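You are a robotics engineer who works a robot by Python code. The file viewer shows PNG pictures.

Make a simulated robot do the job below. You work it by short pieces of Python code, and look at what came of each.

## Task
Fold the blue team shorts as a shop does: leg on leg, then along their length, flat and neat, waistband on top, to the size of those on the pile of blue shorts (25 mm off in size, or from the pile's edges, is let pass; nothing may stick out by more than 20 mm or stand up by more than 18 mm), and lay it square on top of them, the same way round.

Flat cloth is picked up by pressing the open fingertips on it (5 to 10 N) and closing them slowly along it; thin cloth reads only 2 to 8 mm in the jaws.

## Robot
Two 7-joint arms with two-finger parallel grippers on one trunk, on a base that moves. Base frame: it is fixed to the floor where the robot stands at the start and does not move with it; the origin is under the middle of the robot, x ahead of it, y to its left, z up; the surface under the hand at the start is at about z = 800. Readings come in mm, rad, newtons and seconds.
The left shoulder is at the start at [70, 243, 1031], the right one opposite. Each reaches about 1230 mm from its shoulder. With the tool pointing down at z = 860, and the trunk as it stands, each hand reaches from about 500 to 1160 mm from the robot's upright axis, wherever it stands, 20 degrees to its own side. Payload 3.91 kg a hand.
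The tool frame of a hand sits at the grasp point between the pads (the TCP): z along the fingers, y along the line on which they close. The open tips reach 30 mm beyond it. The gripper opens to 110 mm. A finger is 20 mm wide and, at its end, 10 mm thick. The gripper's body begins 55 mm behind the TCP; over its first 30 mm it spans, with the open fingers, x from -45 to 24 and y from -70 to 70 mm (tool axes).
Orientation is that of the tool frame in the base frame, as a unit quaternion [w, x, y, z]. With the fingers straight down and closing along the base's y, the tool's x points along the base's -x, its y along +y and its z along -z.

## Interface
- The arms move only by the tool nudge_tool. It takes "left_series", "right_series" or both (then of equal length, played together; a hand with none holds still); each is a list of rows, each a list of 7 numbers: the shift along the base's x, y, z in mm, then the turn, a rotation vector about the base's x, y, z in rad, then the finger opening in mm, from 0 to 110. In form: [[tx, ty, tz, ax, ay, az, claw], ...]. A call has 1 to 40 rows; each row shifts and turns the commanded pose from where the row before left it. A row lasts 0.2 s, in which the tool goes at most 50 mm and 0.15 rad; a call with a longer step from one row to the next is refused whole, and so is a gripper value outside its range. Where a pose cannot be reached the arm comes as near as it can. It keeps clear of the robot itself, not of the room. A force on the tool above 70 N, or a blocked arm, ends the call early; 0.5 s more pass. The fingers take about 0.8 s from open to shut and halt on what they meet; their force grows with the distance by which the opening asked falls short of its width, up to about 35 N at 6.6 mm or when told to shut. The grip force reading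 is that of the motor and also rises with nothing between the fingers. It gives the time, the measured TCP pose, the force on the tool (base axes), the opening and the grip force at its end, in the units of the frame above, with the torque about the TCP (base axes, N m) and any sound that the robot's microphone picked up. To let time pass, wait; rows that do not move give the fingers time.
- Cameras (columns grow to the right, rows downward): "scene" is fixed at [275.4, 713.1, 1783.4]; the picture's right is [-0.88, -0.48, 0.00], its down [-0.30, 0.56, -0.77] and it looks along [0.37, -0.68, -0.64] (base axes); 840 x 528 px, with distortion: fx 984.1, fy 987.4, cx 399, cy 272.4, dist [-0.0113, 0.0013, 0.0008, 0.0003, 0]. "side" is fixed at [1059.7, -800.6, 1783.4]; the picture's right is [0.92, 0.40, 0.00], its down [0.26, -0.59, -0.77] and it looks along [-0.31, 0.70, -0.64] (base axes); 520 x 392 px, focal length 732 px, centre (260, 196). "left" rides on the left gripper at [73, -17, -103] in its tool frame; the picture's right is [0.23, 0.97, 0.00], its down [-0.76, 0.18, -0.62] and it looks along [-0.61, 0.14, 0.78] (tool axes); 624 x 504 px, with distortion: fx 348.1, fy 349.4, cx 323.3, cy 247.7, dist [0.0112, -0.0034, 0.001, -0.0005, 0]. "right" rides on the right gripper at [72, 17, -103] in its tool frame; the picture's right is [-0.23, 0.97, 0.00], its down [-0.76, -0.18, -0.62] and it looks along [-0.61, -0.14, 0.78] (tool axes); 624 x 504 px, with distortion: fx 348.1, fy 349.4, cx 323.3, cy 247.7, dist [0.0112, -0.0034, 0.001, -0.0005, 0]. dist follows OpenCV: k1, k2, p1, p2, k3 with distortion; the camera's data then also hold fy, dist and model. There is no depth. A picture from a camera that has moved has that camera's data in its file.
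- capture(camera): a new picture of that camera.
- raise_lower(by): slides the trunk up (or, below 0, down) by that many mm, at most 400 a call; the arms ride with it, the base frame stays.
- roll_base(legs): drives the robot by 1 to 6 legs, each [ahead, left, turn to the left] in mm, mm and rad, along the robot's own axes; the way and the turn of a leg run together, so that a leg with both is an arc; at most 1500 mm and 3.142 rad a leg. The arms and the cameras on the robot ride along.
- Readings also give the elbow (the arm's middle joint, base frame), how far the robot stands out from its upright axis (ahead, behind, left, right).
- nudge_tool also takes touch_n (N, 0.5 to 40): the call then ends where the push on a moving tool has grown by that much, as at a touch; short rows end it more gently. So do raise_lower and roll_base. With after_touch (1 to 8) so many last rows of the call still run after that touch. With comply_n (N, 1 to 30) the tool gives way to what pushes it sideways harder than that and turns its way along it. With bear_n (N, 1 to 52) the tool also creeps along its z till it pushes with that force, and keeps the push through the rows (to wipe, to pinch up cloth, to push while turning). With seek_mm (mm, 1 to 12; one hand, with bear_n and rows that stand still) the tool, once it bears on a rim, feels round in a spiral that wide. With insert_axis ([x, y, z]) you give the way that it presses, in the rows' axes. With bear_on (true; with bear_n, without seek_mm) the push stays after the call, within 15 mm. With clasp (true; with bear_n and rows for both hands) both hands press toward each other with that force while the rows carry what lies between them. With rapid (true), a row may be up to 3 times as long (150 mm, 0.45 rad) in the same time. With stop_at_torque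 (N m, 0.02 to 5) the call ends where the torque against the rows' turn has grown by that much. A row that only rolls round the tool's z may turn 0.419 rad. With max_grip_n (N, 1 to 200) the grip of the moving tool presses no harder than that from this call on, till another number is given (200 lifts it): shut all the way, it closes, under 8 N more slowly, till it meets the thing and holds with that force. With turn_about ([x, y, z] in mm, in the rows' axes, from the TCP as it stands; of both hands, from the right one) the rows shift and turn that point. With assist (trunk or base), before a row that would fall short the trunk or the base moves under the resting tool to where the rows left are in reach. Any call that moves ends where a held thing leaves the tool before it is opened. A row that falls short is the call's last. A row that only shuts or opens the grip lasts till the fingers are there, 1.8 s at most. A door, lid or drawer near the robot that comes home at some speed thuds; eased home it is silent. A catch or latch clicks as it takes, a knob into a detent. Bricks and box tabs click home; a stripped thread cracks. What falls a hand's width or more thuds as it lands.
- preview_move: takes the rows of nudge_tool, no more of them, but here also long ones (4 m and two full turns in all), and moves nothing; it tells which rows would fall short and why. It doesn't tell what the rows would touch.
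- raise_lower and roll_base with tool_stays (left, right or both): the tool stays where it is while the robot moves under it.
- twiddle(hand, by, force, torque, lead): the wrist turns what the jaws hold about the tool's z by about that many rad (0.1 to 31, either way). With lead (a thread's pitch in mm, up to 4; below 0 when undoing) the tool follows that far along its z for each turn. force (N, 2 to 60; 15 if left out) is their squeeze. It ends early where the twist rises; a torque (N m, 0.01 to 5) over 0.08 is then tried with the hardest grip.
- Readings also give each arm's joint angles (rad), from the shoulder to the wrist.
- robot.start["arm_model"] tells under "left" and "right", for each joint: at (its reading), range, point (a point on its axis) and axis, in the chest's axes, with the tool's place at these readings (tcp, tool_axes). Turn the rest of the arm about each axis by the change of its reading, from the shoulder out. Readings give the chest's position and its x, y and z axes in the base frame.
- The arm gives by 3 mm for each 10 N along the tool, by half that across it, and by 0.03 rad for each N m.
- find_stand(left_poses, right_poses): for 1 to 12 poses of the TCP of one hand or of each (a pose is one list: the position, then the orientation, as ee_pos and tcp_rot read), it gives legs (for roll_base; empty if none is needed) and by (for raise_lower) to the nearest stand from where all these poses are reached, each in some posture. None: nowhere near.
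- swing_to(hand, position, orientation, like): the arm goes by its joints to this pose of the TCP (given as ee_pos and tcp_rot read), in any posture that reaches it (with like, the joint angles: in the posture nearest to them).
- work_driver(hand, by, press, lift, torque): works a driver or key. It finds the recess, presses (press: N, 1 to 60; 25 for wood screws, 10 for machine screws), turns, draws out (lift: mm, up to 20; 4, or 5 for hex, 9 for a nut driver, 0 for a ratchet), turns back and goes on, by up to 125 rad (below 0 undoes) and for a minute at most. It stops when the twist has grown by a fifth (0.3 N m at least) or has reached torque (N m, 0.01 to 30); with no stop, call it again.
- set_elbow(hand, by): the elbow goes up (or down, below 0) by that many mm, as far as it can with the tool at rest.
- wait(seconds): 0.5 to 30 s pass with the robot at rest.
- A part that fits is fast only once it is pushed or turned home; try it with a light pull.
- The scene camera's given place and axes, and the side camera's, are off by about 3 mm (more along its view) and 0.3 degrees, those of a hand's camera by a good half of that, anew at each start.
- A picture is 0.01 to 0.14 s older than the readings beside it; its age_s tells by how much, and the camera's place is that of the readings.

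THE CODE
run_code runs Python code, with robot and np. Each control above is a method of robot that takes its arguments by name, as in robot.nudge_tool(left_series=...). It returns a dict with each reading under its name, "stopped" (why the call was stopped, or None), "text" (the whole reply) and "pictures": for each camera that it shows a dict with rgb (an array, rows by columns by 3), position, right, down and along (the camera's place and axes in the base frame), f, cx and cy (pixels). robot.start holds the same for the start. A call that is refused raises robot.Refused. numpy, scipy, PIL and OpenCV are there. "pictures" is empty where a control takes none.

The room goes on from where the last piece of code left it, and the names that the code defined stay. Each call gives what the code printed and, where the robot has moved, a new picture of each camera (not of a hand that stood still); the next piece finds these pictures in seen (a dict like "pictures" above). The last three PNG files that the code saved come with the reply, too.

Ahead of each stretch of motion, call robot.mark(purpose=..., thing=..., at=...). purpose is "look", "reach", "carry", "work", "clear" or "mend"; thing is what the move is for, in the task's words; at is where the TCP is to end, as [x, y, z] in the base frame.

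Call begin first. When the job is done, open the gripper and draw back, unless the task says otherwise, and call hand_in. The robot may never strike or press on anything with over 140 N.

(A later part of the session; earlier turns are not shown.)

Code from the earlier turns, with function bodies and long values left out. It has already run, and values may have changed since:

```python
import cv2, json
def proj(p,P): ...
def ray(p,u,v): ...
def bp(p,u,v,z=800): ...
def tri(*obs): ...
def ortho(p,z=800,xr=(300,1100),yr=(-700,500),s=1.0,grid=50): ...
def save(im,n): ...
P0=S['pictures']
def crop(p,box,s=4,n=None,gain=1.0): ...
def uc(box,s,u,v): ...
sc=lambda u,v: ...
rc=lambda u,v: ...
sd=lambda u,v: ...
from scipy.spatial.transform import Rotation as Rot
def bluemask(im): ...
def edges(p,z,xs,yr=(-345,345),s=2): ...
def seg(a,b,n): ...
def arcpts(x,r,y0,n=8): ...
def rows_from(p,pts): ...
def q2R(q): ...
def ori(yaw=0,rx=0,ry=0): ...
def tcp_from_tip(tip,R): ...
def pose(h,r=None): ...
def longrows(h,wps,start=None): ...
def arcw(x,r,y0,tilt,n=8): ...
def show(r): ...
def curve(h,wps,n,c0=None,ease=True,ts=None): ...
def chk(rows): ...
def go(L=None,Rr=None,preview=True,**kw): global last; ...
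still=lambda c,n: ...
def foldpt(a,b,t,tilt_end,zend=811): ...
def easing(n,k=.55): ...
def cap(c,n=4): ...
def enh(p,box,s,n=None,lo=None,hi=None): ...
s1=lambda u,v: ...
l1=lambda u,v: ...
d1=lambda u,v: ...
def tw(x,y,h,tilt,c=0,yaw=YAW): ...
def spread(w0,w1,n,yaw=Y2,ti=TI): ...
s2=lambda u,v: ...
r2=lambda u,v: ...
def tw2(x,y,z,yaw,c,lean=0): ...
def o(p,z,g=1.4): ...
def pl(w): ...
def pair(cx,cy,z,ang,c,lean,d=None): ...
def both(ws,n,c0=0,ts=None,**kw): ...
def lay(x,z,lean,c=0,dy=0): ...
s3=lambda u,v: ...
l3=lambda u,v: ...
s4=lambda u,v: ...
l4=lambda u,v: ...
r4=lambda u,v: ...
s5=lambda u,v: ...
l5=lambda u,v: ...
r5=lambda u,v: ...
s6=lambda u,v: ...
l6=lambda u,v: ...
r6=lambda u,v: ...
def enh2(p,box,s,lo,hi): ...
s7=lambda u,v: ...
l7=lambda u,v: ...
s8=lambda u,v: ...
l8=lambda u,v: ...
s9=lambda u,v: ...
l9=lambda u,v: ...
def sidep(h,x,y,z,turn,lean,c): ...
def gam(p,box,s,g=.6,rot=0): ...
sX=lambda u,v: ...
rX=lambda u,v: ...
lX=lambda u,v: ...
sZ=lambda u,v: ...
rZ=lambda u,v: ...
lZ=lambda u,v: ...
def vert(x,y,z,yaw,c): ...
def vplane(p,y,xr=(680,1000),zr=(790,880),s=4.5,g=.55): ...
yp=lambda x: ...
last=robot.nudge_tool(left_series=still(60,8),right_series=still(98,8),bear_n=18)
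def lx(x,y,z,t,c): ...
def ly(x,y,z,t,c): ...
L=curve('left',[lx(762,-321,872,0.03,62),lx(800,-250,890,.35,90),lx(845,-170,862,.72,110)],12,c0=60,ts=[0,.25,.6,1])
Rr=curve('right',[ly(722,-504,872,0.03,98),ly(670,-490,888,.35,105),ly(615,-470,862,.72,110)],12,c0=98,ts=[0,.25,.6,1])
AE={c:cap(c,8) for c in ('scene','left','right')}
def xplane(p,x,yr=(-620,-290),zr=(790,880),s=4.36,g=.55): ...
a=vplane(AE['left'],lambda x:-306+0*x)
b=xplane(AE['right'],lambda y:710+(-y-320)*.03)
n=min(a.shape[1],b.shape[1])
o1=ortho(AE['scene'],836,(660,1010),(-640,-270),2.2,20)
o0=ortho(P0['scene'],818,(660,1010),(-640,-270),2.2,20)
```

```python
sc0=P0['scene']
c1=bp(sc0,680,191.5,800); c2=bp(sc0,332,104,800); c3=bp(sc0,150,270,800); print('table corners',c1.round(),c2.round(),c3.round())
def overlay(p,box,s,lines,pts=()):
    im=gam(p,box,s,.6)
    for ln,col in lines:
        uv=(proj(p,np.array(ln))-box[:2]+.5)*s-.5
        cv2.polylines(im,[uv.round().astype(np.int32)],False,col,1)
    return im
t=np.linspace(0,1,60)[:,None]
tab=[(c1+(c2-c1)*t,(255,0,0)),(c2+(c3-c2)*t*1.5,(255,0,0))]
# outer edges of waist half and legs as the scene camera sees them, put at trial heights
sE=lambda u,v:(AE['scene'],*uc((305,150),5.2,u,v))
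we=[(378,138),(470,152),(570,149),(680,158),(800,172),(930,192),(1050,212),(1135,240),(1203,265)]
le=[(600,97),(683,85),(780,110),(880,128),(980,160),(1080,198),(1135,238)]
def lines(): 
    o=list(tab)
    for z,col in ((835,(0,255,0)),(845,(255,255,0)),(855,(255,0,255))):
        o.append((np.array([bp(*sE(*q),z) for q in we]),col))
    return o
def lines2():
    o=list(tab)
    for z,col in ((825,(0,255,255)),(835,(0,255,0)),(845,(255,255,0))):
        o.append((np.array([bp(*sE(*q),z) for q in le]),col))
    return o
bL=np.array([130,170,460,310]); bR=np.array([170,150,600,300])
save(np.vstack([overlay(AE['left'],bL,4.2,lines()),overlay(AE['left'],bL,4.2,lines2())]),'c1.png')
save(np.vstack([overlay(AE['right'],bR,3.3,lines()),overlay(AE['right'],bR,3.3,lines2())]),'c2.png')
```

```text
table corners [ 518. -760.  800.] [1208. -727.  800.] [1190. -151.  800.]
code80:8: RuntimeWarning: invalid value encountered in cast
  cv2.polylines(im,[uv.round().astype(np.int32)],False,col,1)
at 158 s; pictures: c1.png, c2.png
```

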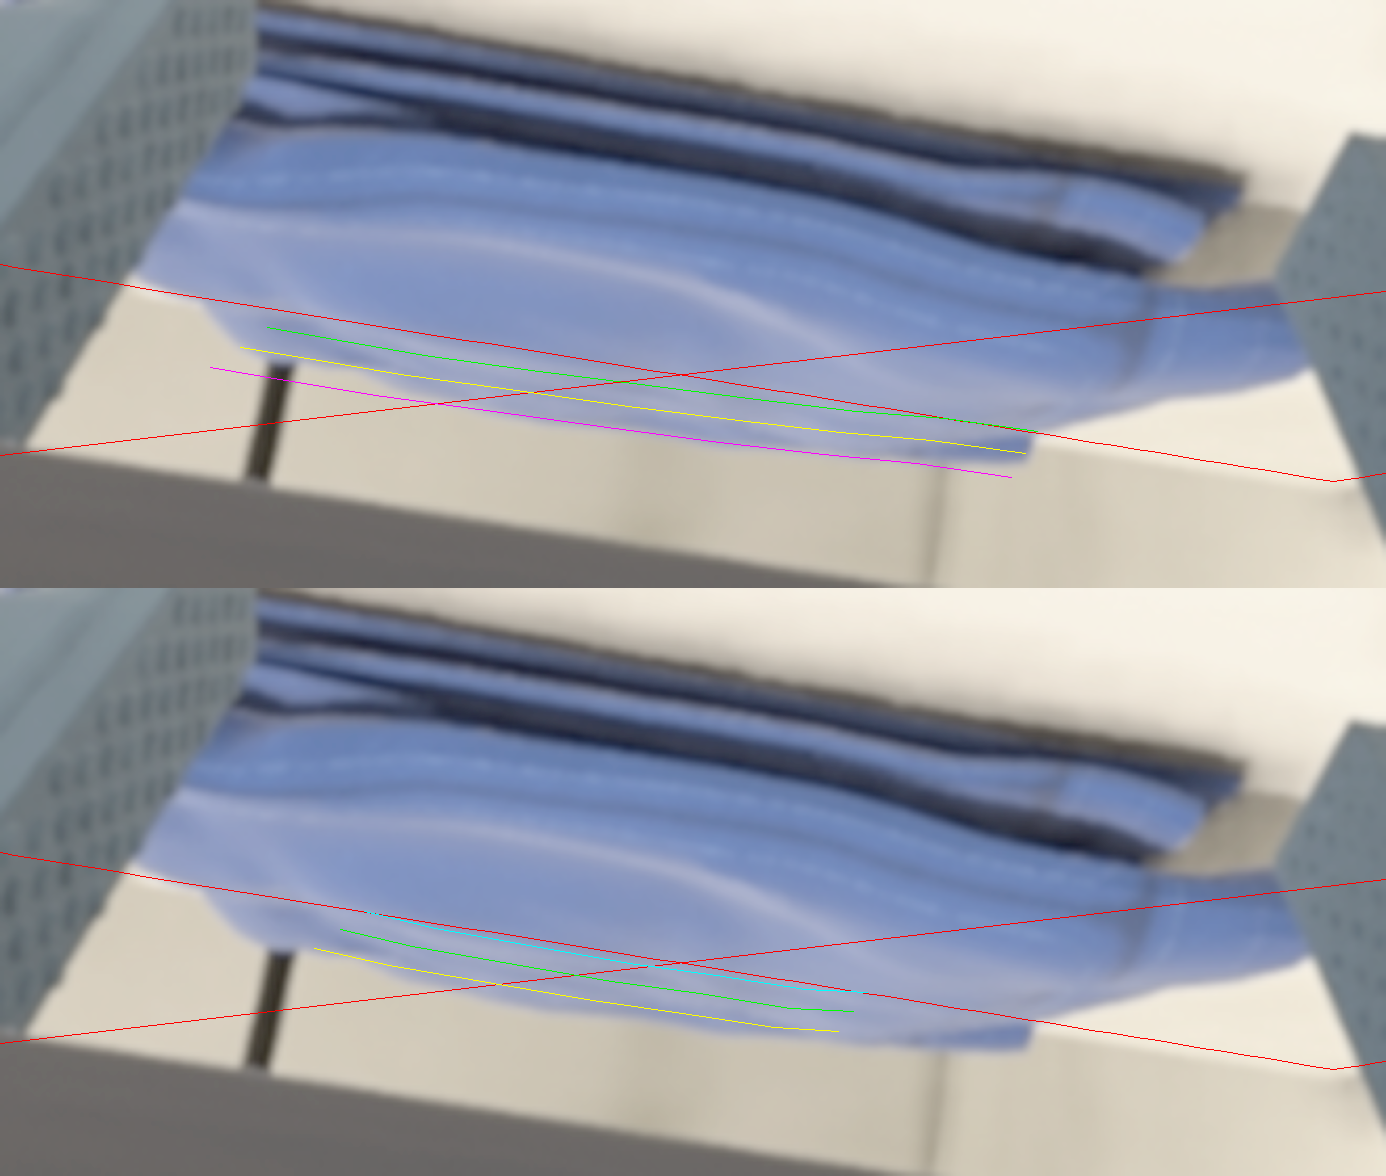

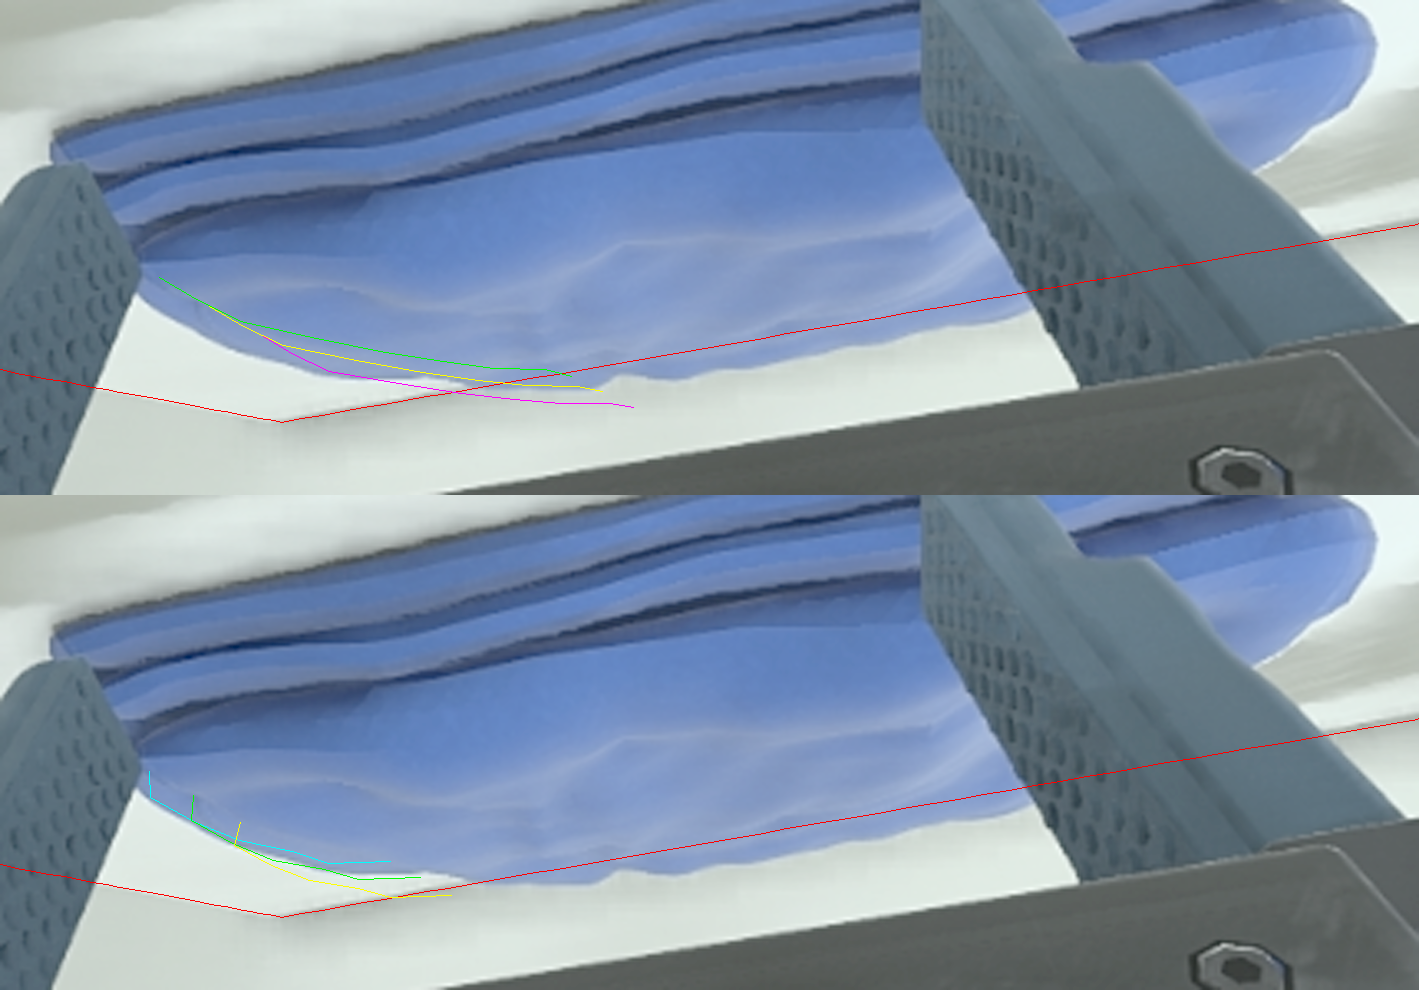

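```python
robot.mark(purpose='reach',thing='folded blue team shorts, domed middle',at=[860,-470,925])
r=go(None,curve('right',[ly(690,-455,915,.35,110),vert(800,-425,935,0,110)],10,c0=110))
ST1=cap('right',10)
r=go(None,curve('right',[vert(835,-470,912,0,110)],4,c0=110))
ST2=cap('right',10)
def sweep(ps,xr=(700,990),yr=(-600,-300),s=2,zs=np.arange(815,872,1.0),win=7):
    sc=[];
    for z in zs:
        ims=[];ms=[]
        for p in ps:
            im=ortho(p,z,xr,yr,s,0).astype(np.float32); g=im.sum(-1)
            m=(im[...,2]>im[...,0]*1.6)&(im[...,2]>im[...,1]*1.4)&(g>30)
            hp=(cv2.GaussianBlur(g,(0,0),1.0)-cv2.GaussianBlur(g,(0,0),5))/(cv2.GaussianBlur(g,(0,0),5)+1)
            ims.append(np.clip(hp,-.03,.03)); ms.append(cv2.erode(m.astype(np.uint8),np.ones((7,7)))>0)
        m=(ms[0]&ms[1]).astype(np.float32); B=lambda a:cv2.GaussianBlur(a*m,(0,0),win*s)
        c=B(ims[0]*ims[1])/np.sqrt(B(ims[0]**2)*B(ims[1]**2)+1e-14); sc.append(np.where(m>0,c,-1))
    sc=np.array(sc); return zs[sc.argmax(0)],sc.max(0)
Hm,Cf=sweep([ST1,ST2])
print('     ',*['%5d'%y for y in range(-320,-600,-20)])
for x in range(970,700,-20):
    print(x,' ',*[('%5d'%Hm[int((990-x)*2),int((-300-y)*2)] if Cf[int((990-x)*2),int((-300-y)*2)]>.45 else '    .') for y in range(-320,-600,-20)])
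```

```text
{'right_series': (np.float64(28.3), np.float64(0.094))}
left [845.2, -149.7, 877.6] [-0.551 -0.558 -1.503] F [0.7, 0.6, -0.4] w 110.0 g 0.0
right [800.5, -424.7, 965.1] [-0.004 -0.002  0.002] F [-0.2, 0.1, -0.4] w 109.6 g 0.0
t 160.3 stopped None base [3.0, 0.7, -0.0] chest [11.2, -2.9, 1030.3]
{'right_series': (np.float64(18.5), np.float64(0.001))}
left [845.3, -149.5, 877.6] [-0.552 -0.559 -1.501] F [0.5, 0.7, 0.0] w 110.0 g 0.1
right [835.6, -470.1, 941.1] [-0.002  0.     0.004] F [0.0, 0.0, -0.3] w 109.6 g 0.1
t 161.4 stopped None base [3.0, 0.7, -0.0] chest [11.2, -3.3, 1030.3]
       -320  -340  -360  -380  -400  -420  -440  -460  -480  -500  -520  -540  -560  -580
970       .     .     .     .     .     .     .     .   828   829     .     .     .     .
950       .     .     .   838   842   841   840   840   836   842     .     .     .     .
930       .     .     .     .   847   845   845   844   843   845     .     .   822   819
910       .     .     .     .     .   851   850   850   846   845   840   836   833     .
890       .     .     .     .     .   849   848     .   846   846   843   838     .     .
870       .     .   841     .     .   847   847   847   847   845   845     .     .     .
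850       .     .   839   844   846   846   847   847   845   844   845     .     .   834
830     836   834   838   845   848   848   847   847   848   847   847   842   839   834
810       .     .     .   847   849   848   846   847   848   849   849   842   841   835
790       .     .     .     .     .     .     .   845   847   846   847   844   840   835
770       .     .     .     .     .     .     .     .     .   846   844   844   838   835
750       .     .     .     .     .     .     .     .     .     .     .     .     .   833
730       .     .     .     .     .     .     .     .     .     .     .     .     .     .
710       .     .     .     .     .     .     .     .     .     .     .     .     .     .
at 161 s; pictures: scene, right, side
```

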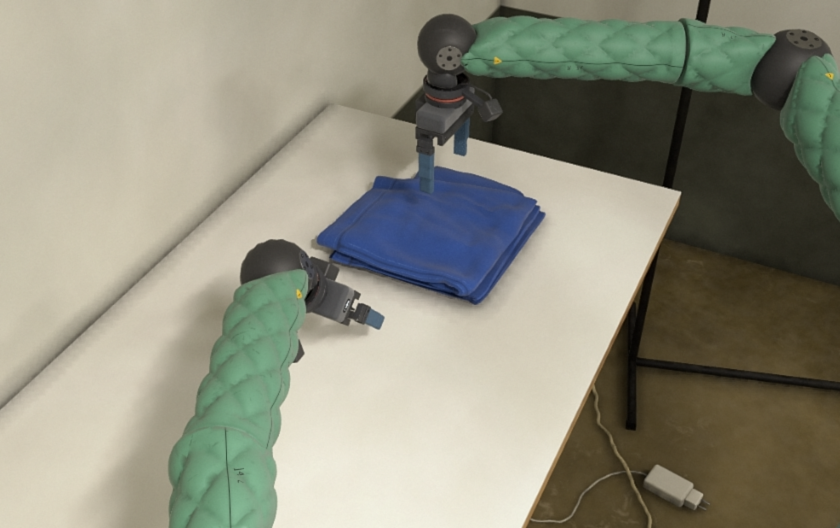

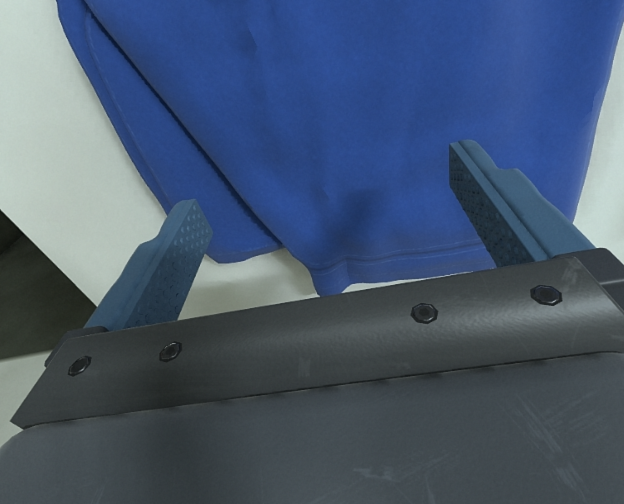

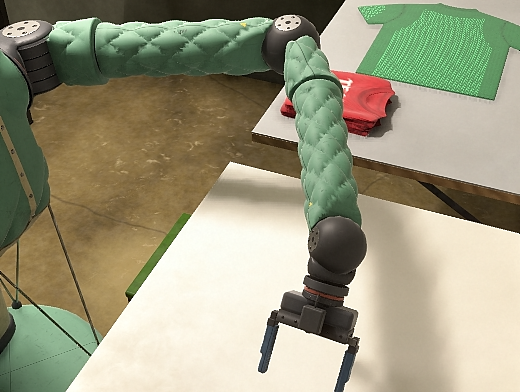

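```python
robot.mark(purpose='work',thing='folded blue team shorts: pat the ridge over the hem line',at=[908,-382,856])
r=go(None,curve('right',[vert(902,-388,880,0,110),vert(908,-381,838,0,110)],8,c0=110))
last=robot.nudge_tool(right_series=still(110,7),bear_n=18); show(last)
robot.mark(purpose='clear',thing='folded blue team shorts on the pile',at=[835,-425,965])
r=go(None,curve('right',[vert(906,-382,875,0,110),vert(860,-400,912,0,110)],6,c0=110))
ST3=cap('right',10)
r=go(None,curve('right',[vert(800,-425,935,0,110)],4,c0=110))
ST4=cap('right',10)
Hm,Cf=sweep([ST3,ST4])
print('     ',*['%5d'%y for y in range(-310,-600,-20)])
for x in range(970,760,-20):
    print(x,' ',*[('%5d'%Hm[int((990-x)*2),int((-300-y)*2)] if Cf[int((990-x)*2),int((-300-y)*2)]>.4 else '    .') for y in range(-310,-600,-20)])
AF={c:cap(c,8) for c in ('scene','left')}
save(vplane(AF['left'],lambda x:-306+0*x),'c1.png')
save(gam(AF['scene'],(305,150,560,315),5.2,.7),'c2.png')
```

```text
{'right_series': (np.float64(25.4), np.float64(0.001))}
left [845.2, -149.5, 877.7] [-0.552 -0.559 -1.501] F [0.5, 0.5, -0.1] w 110.0 g 0.0
right [908.1, -380.7, 868.3] [ 0.     0.002 -0.002] F [-0.3, 0.1, 1.1] w 109.6 g 0.1
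t 164.2 stopped None base [3.0, 0.7, -0.0] chest [11.6, -2.5, 1030.6]
left [844.8, -149.4, 877.9] [-0.552 -0.559 -1.501] F [0.6, 0.4, -0.2] w 110.0 g 0.1
right [907.9, -381.1, 853.6] [-0.006 -0.002 -0.004] F [-0.9, 0.9, 14.3] w 109.1 g 0.1
t 166.3 stopped None base [3.0, 0.7, -0.0] chest [10.2, -1.8, 1030.7]
{'right_series': (np.float64(22.9), np.float64(0.003))}
left [845.2, -149.1, 877.7] [-0.552 -0.559 -1.501] F [0.6, 0.3, -0.3] w 110.0 g 0.0
right [860.0, -399.6, 935.6] [ 0.006 -0.004 -0.004] F [0.1, -0.1, -0.4] w 109.6 g 0.1
t 168.2 stopped None base [3.0, 0.7, -0.0] chest [11.0, -2.8, 1031.6]
{'right_series': (np.float64(21.6), np.float64(0.002))}
left [845.2, -149.4, 877.9] [-0.552 -0.559 -1.501] F [0.9, 0.3, 0.3] w 110.0 g 0.0
right [800.1, -426.0, 964.8] [0.004 0.004 0.006] F [-0.2, 0.0, 0.1] w 109.6 g 0.0
t 169.4 stopped None base [3.0, 0.7, -0.0] chest [10.7, -3.2, 1031.5]
       -310  -330  -350  -370  -390  -410  -430  -450  -470  -490  -510  -530  -550  -570  -590
970       .     .     .     .     .     .     .   826   825     .     .     .     .     .     .
950       .   839   839   839   839   838   835   835   834   842     .     .     .     .     .
930       .   842   841   840   840   840   836   836   836   842     .     .     .     .     .
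910       .   844   844   845   844   843   841   838   838   837     .     .     .     .     .
890       .     .   843   843   842   842   842   840   839   837     .   841     .     .     .
870       .     .     .   842   844   844   843   843   843   841   844   843     .     .     .
850     828     .   837   842   846   846   845   845   845   843   843     .     .   833   832
830     830   870   835   844   848   847   847   846   848   847   846   846   842   835   833
810       .     .     .     .   849   848   848   846   848   849   847   847   841   835     .
790       .     .     .     .     .     .     .     .   847   846   845   846   839     .     .
770       .     .     .     .     .     .     .     .     .     .     .     .     .     .     .
at 169 s; pictures: scene, right, side, c1.png, c2.png
```

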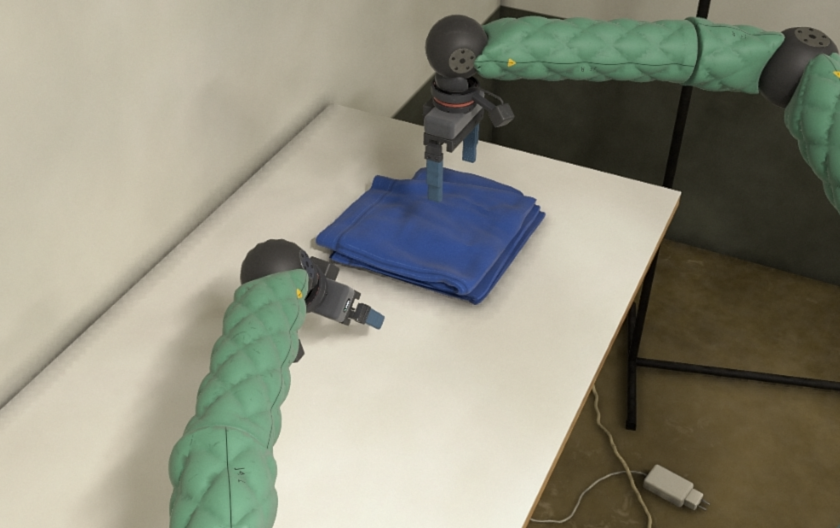

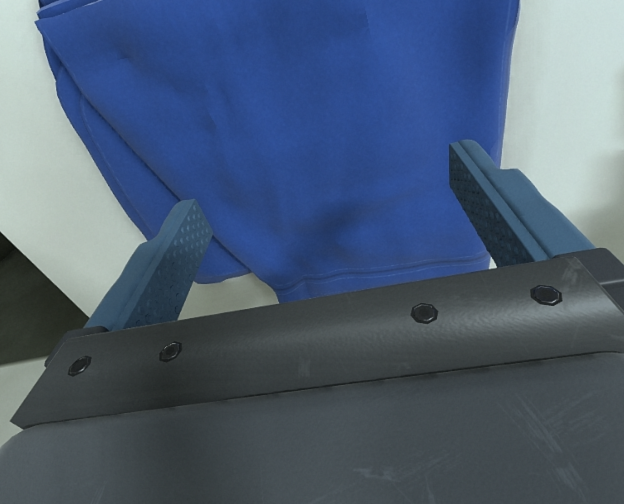

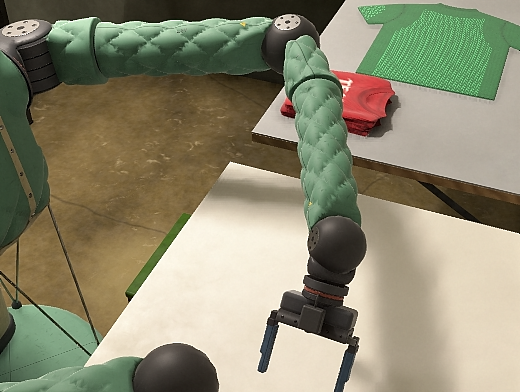

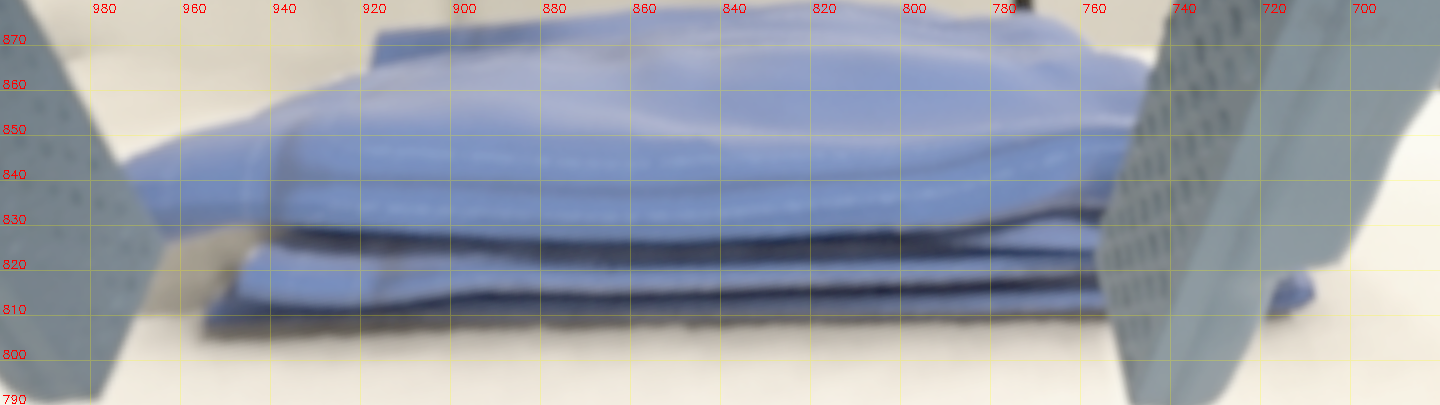

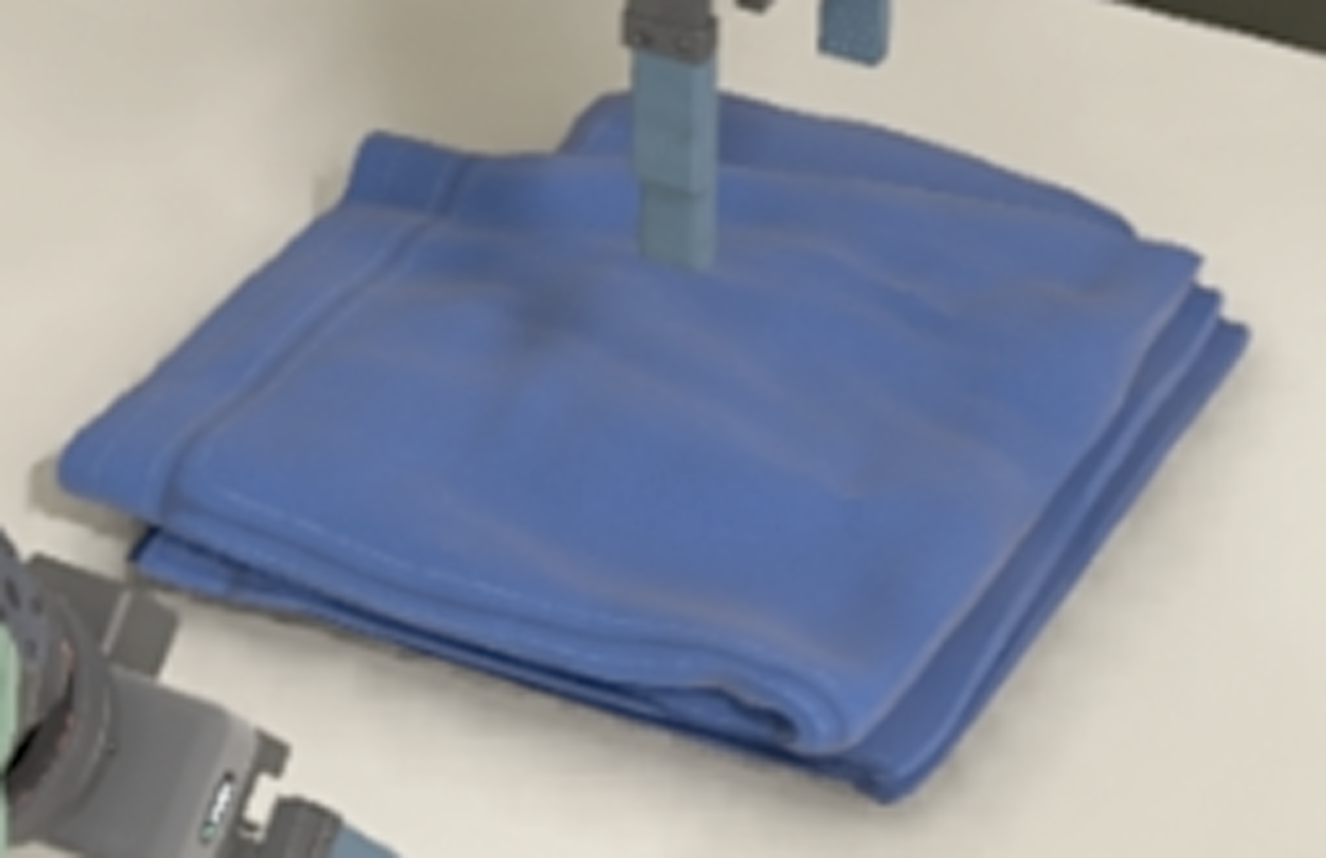

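```python
from PIL import Image
r=robot.capture(camera='scene'); Image.fromarray(r['pictures']['scene']['rgb']).save('f_scene.png')
r2=robot.capture(camera='side'); Image.fromarray(r2['pictures']['side']['rgb']).resize((1040,784),Image.LANCZOS).save('f_side.png')
print(r['text'])
```

```text
taken
at 169 s; pictures: f_scene.png, f_side.png
```

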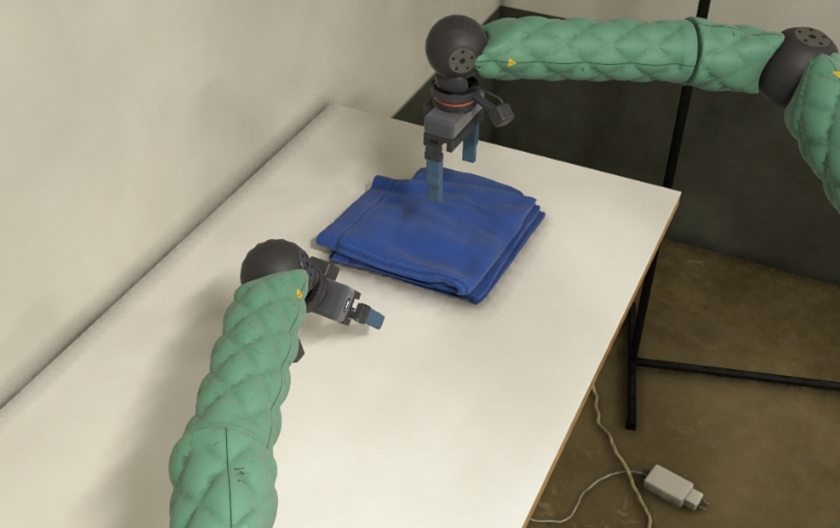

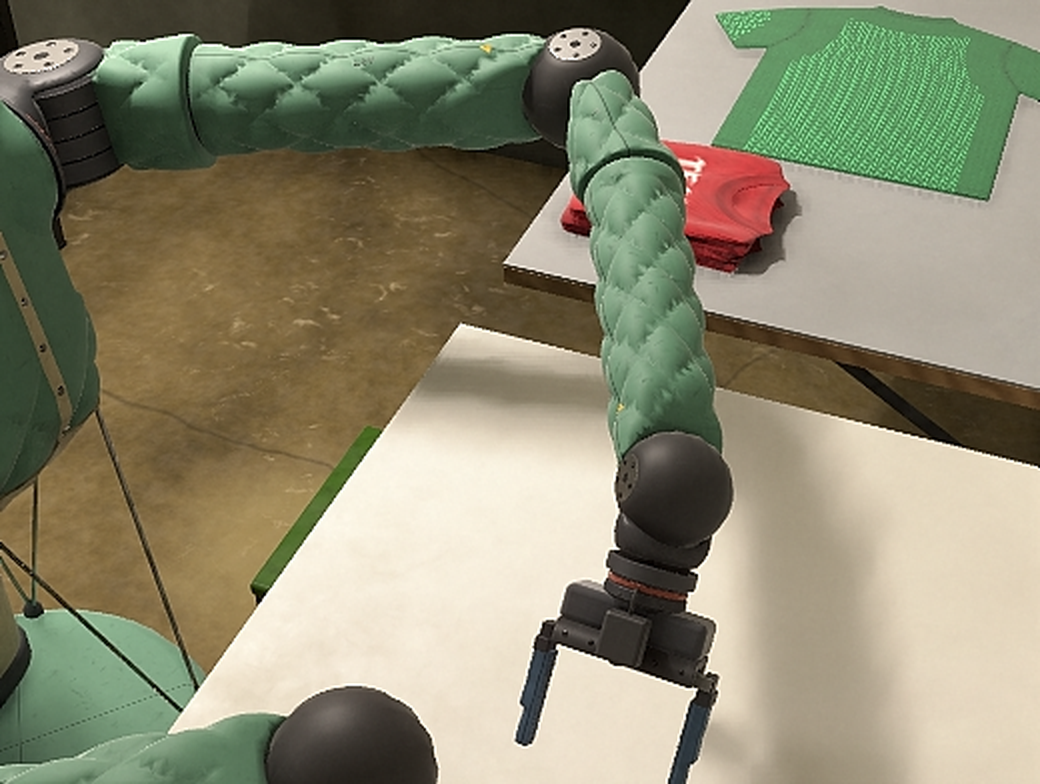

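```python
wr=vert(690,-420,1020,0,110); wl=lx(760,-40,980,.4,110)
print(pose('right')[0],pose('right')[1].as_quat(),wr[0],wr[1].as_quat())
print(pose('left')[0],pose('left')[1].as_quat(),wl[0],wl[1].as_quat())
robot.mark(purpose='clear',thing='blue team shorts on the pile',at=[float(v) for v in wr[0]])
go(L=curve('left',[wl],8,c0=110),Rr=curve('right',[wr],8,c0=110))
p=cap('scene',6)
Image.fromarray(p['rgb'][140:330,290:570]).resize((1120,760),Image.LANCZOS).save('f_zoom.png')
```

```text
[ 800.1 -426.   964.8] [-0.00299997  0.9999915   0.00199998 -0.00199998] [ 690. -420. 1050.] [0. 1. 0. 0.]
[ 845.2 -149.4  877.9] [ 0.6641046   0.66210429 -0.24403844  0.24703891] [ 760.          -28.31744973 1007.63182982] [ 0.69301172  0.69301172 -0.14048043  0.14048043]
{'left_series': (np.float64(31.0), np.float64(0.049)), 'right_series': (np.float64(21.9), np.float64(0.001))}
left [760.1, -28.5, 1007.8] [-0.319 -0.321 -1.543] F [0.6, 0.3, 0.0] w 110.0 g 0.1
right [689.7, -419.7, 1050.7] [ 0.004  0.004 -0.004] F [-0.3, 0.4, -0.2] w 109.6 g 0.1
t 172.1 stopped None base [3.0, 0.7, -0.0] chest [9.5, -2.5, 1031.6]
at 172 s; pictures: scene, right, left, side, f_zoom.png
```

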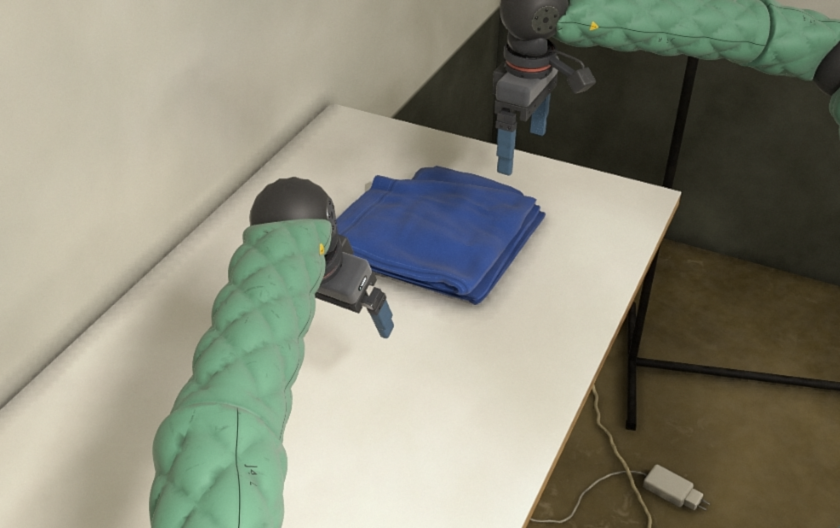

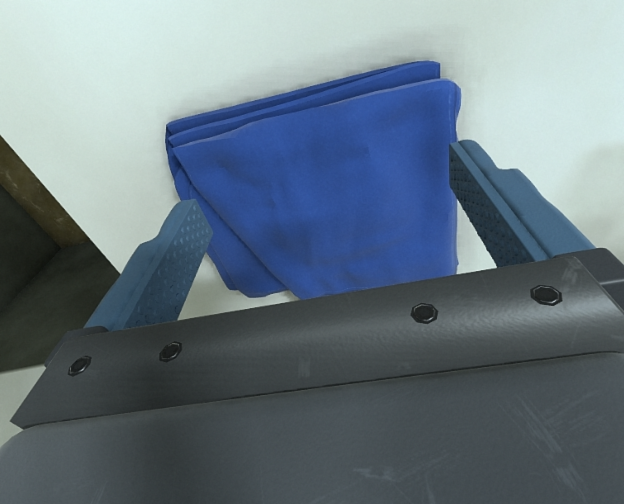

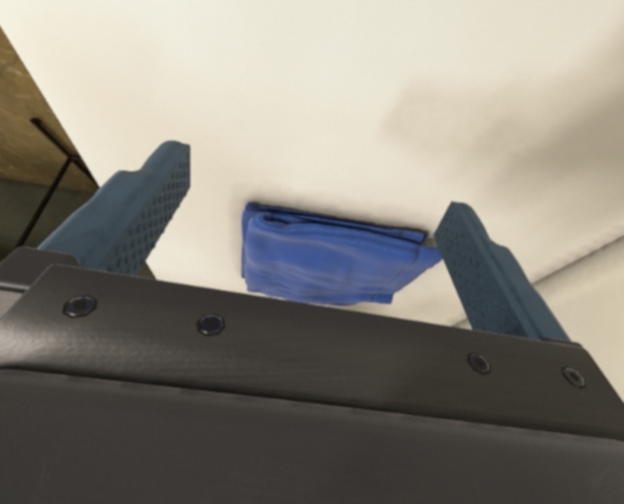

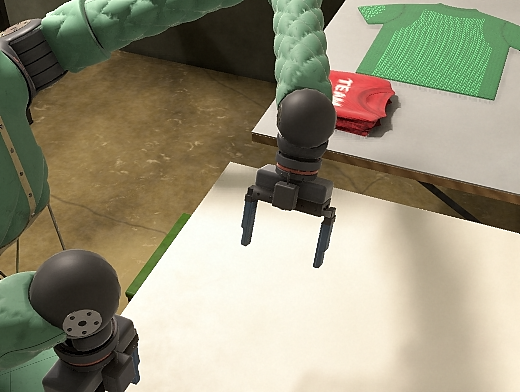

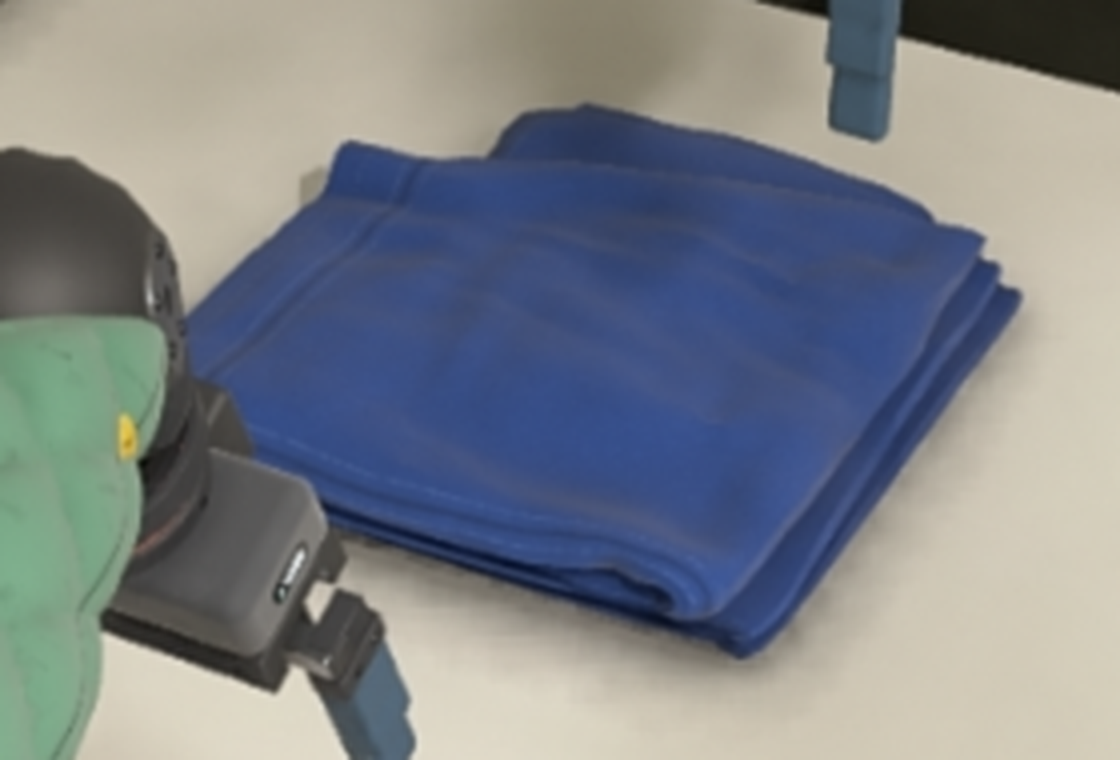

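Request:
hand_in()

```text
Handed in.
```

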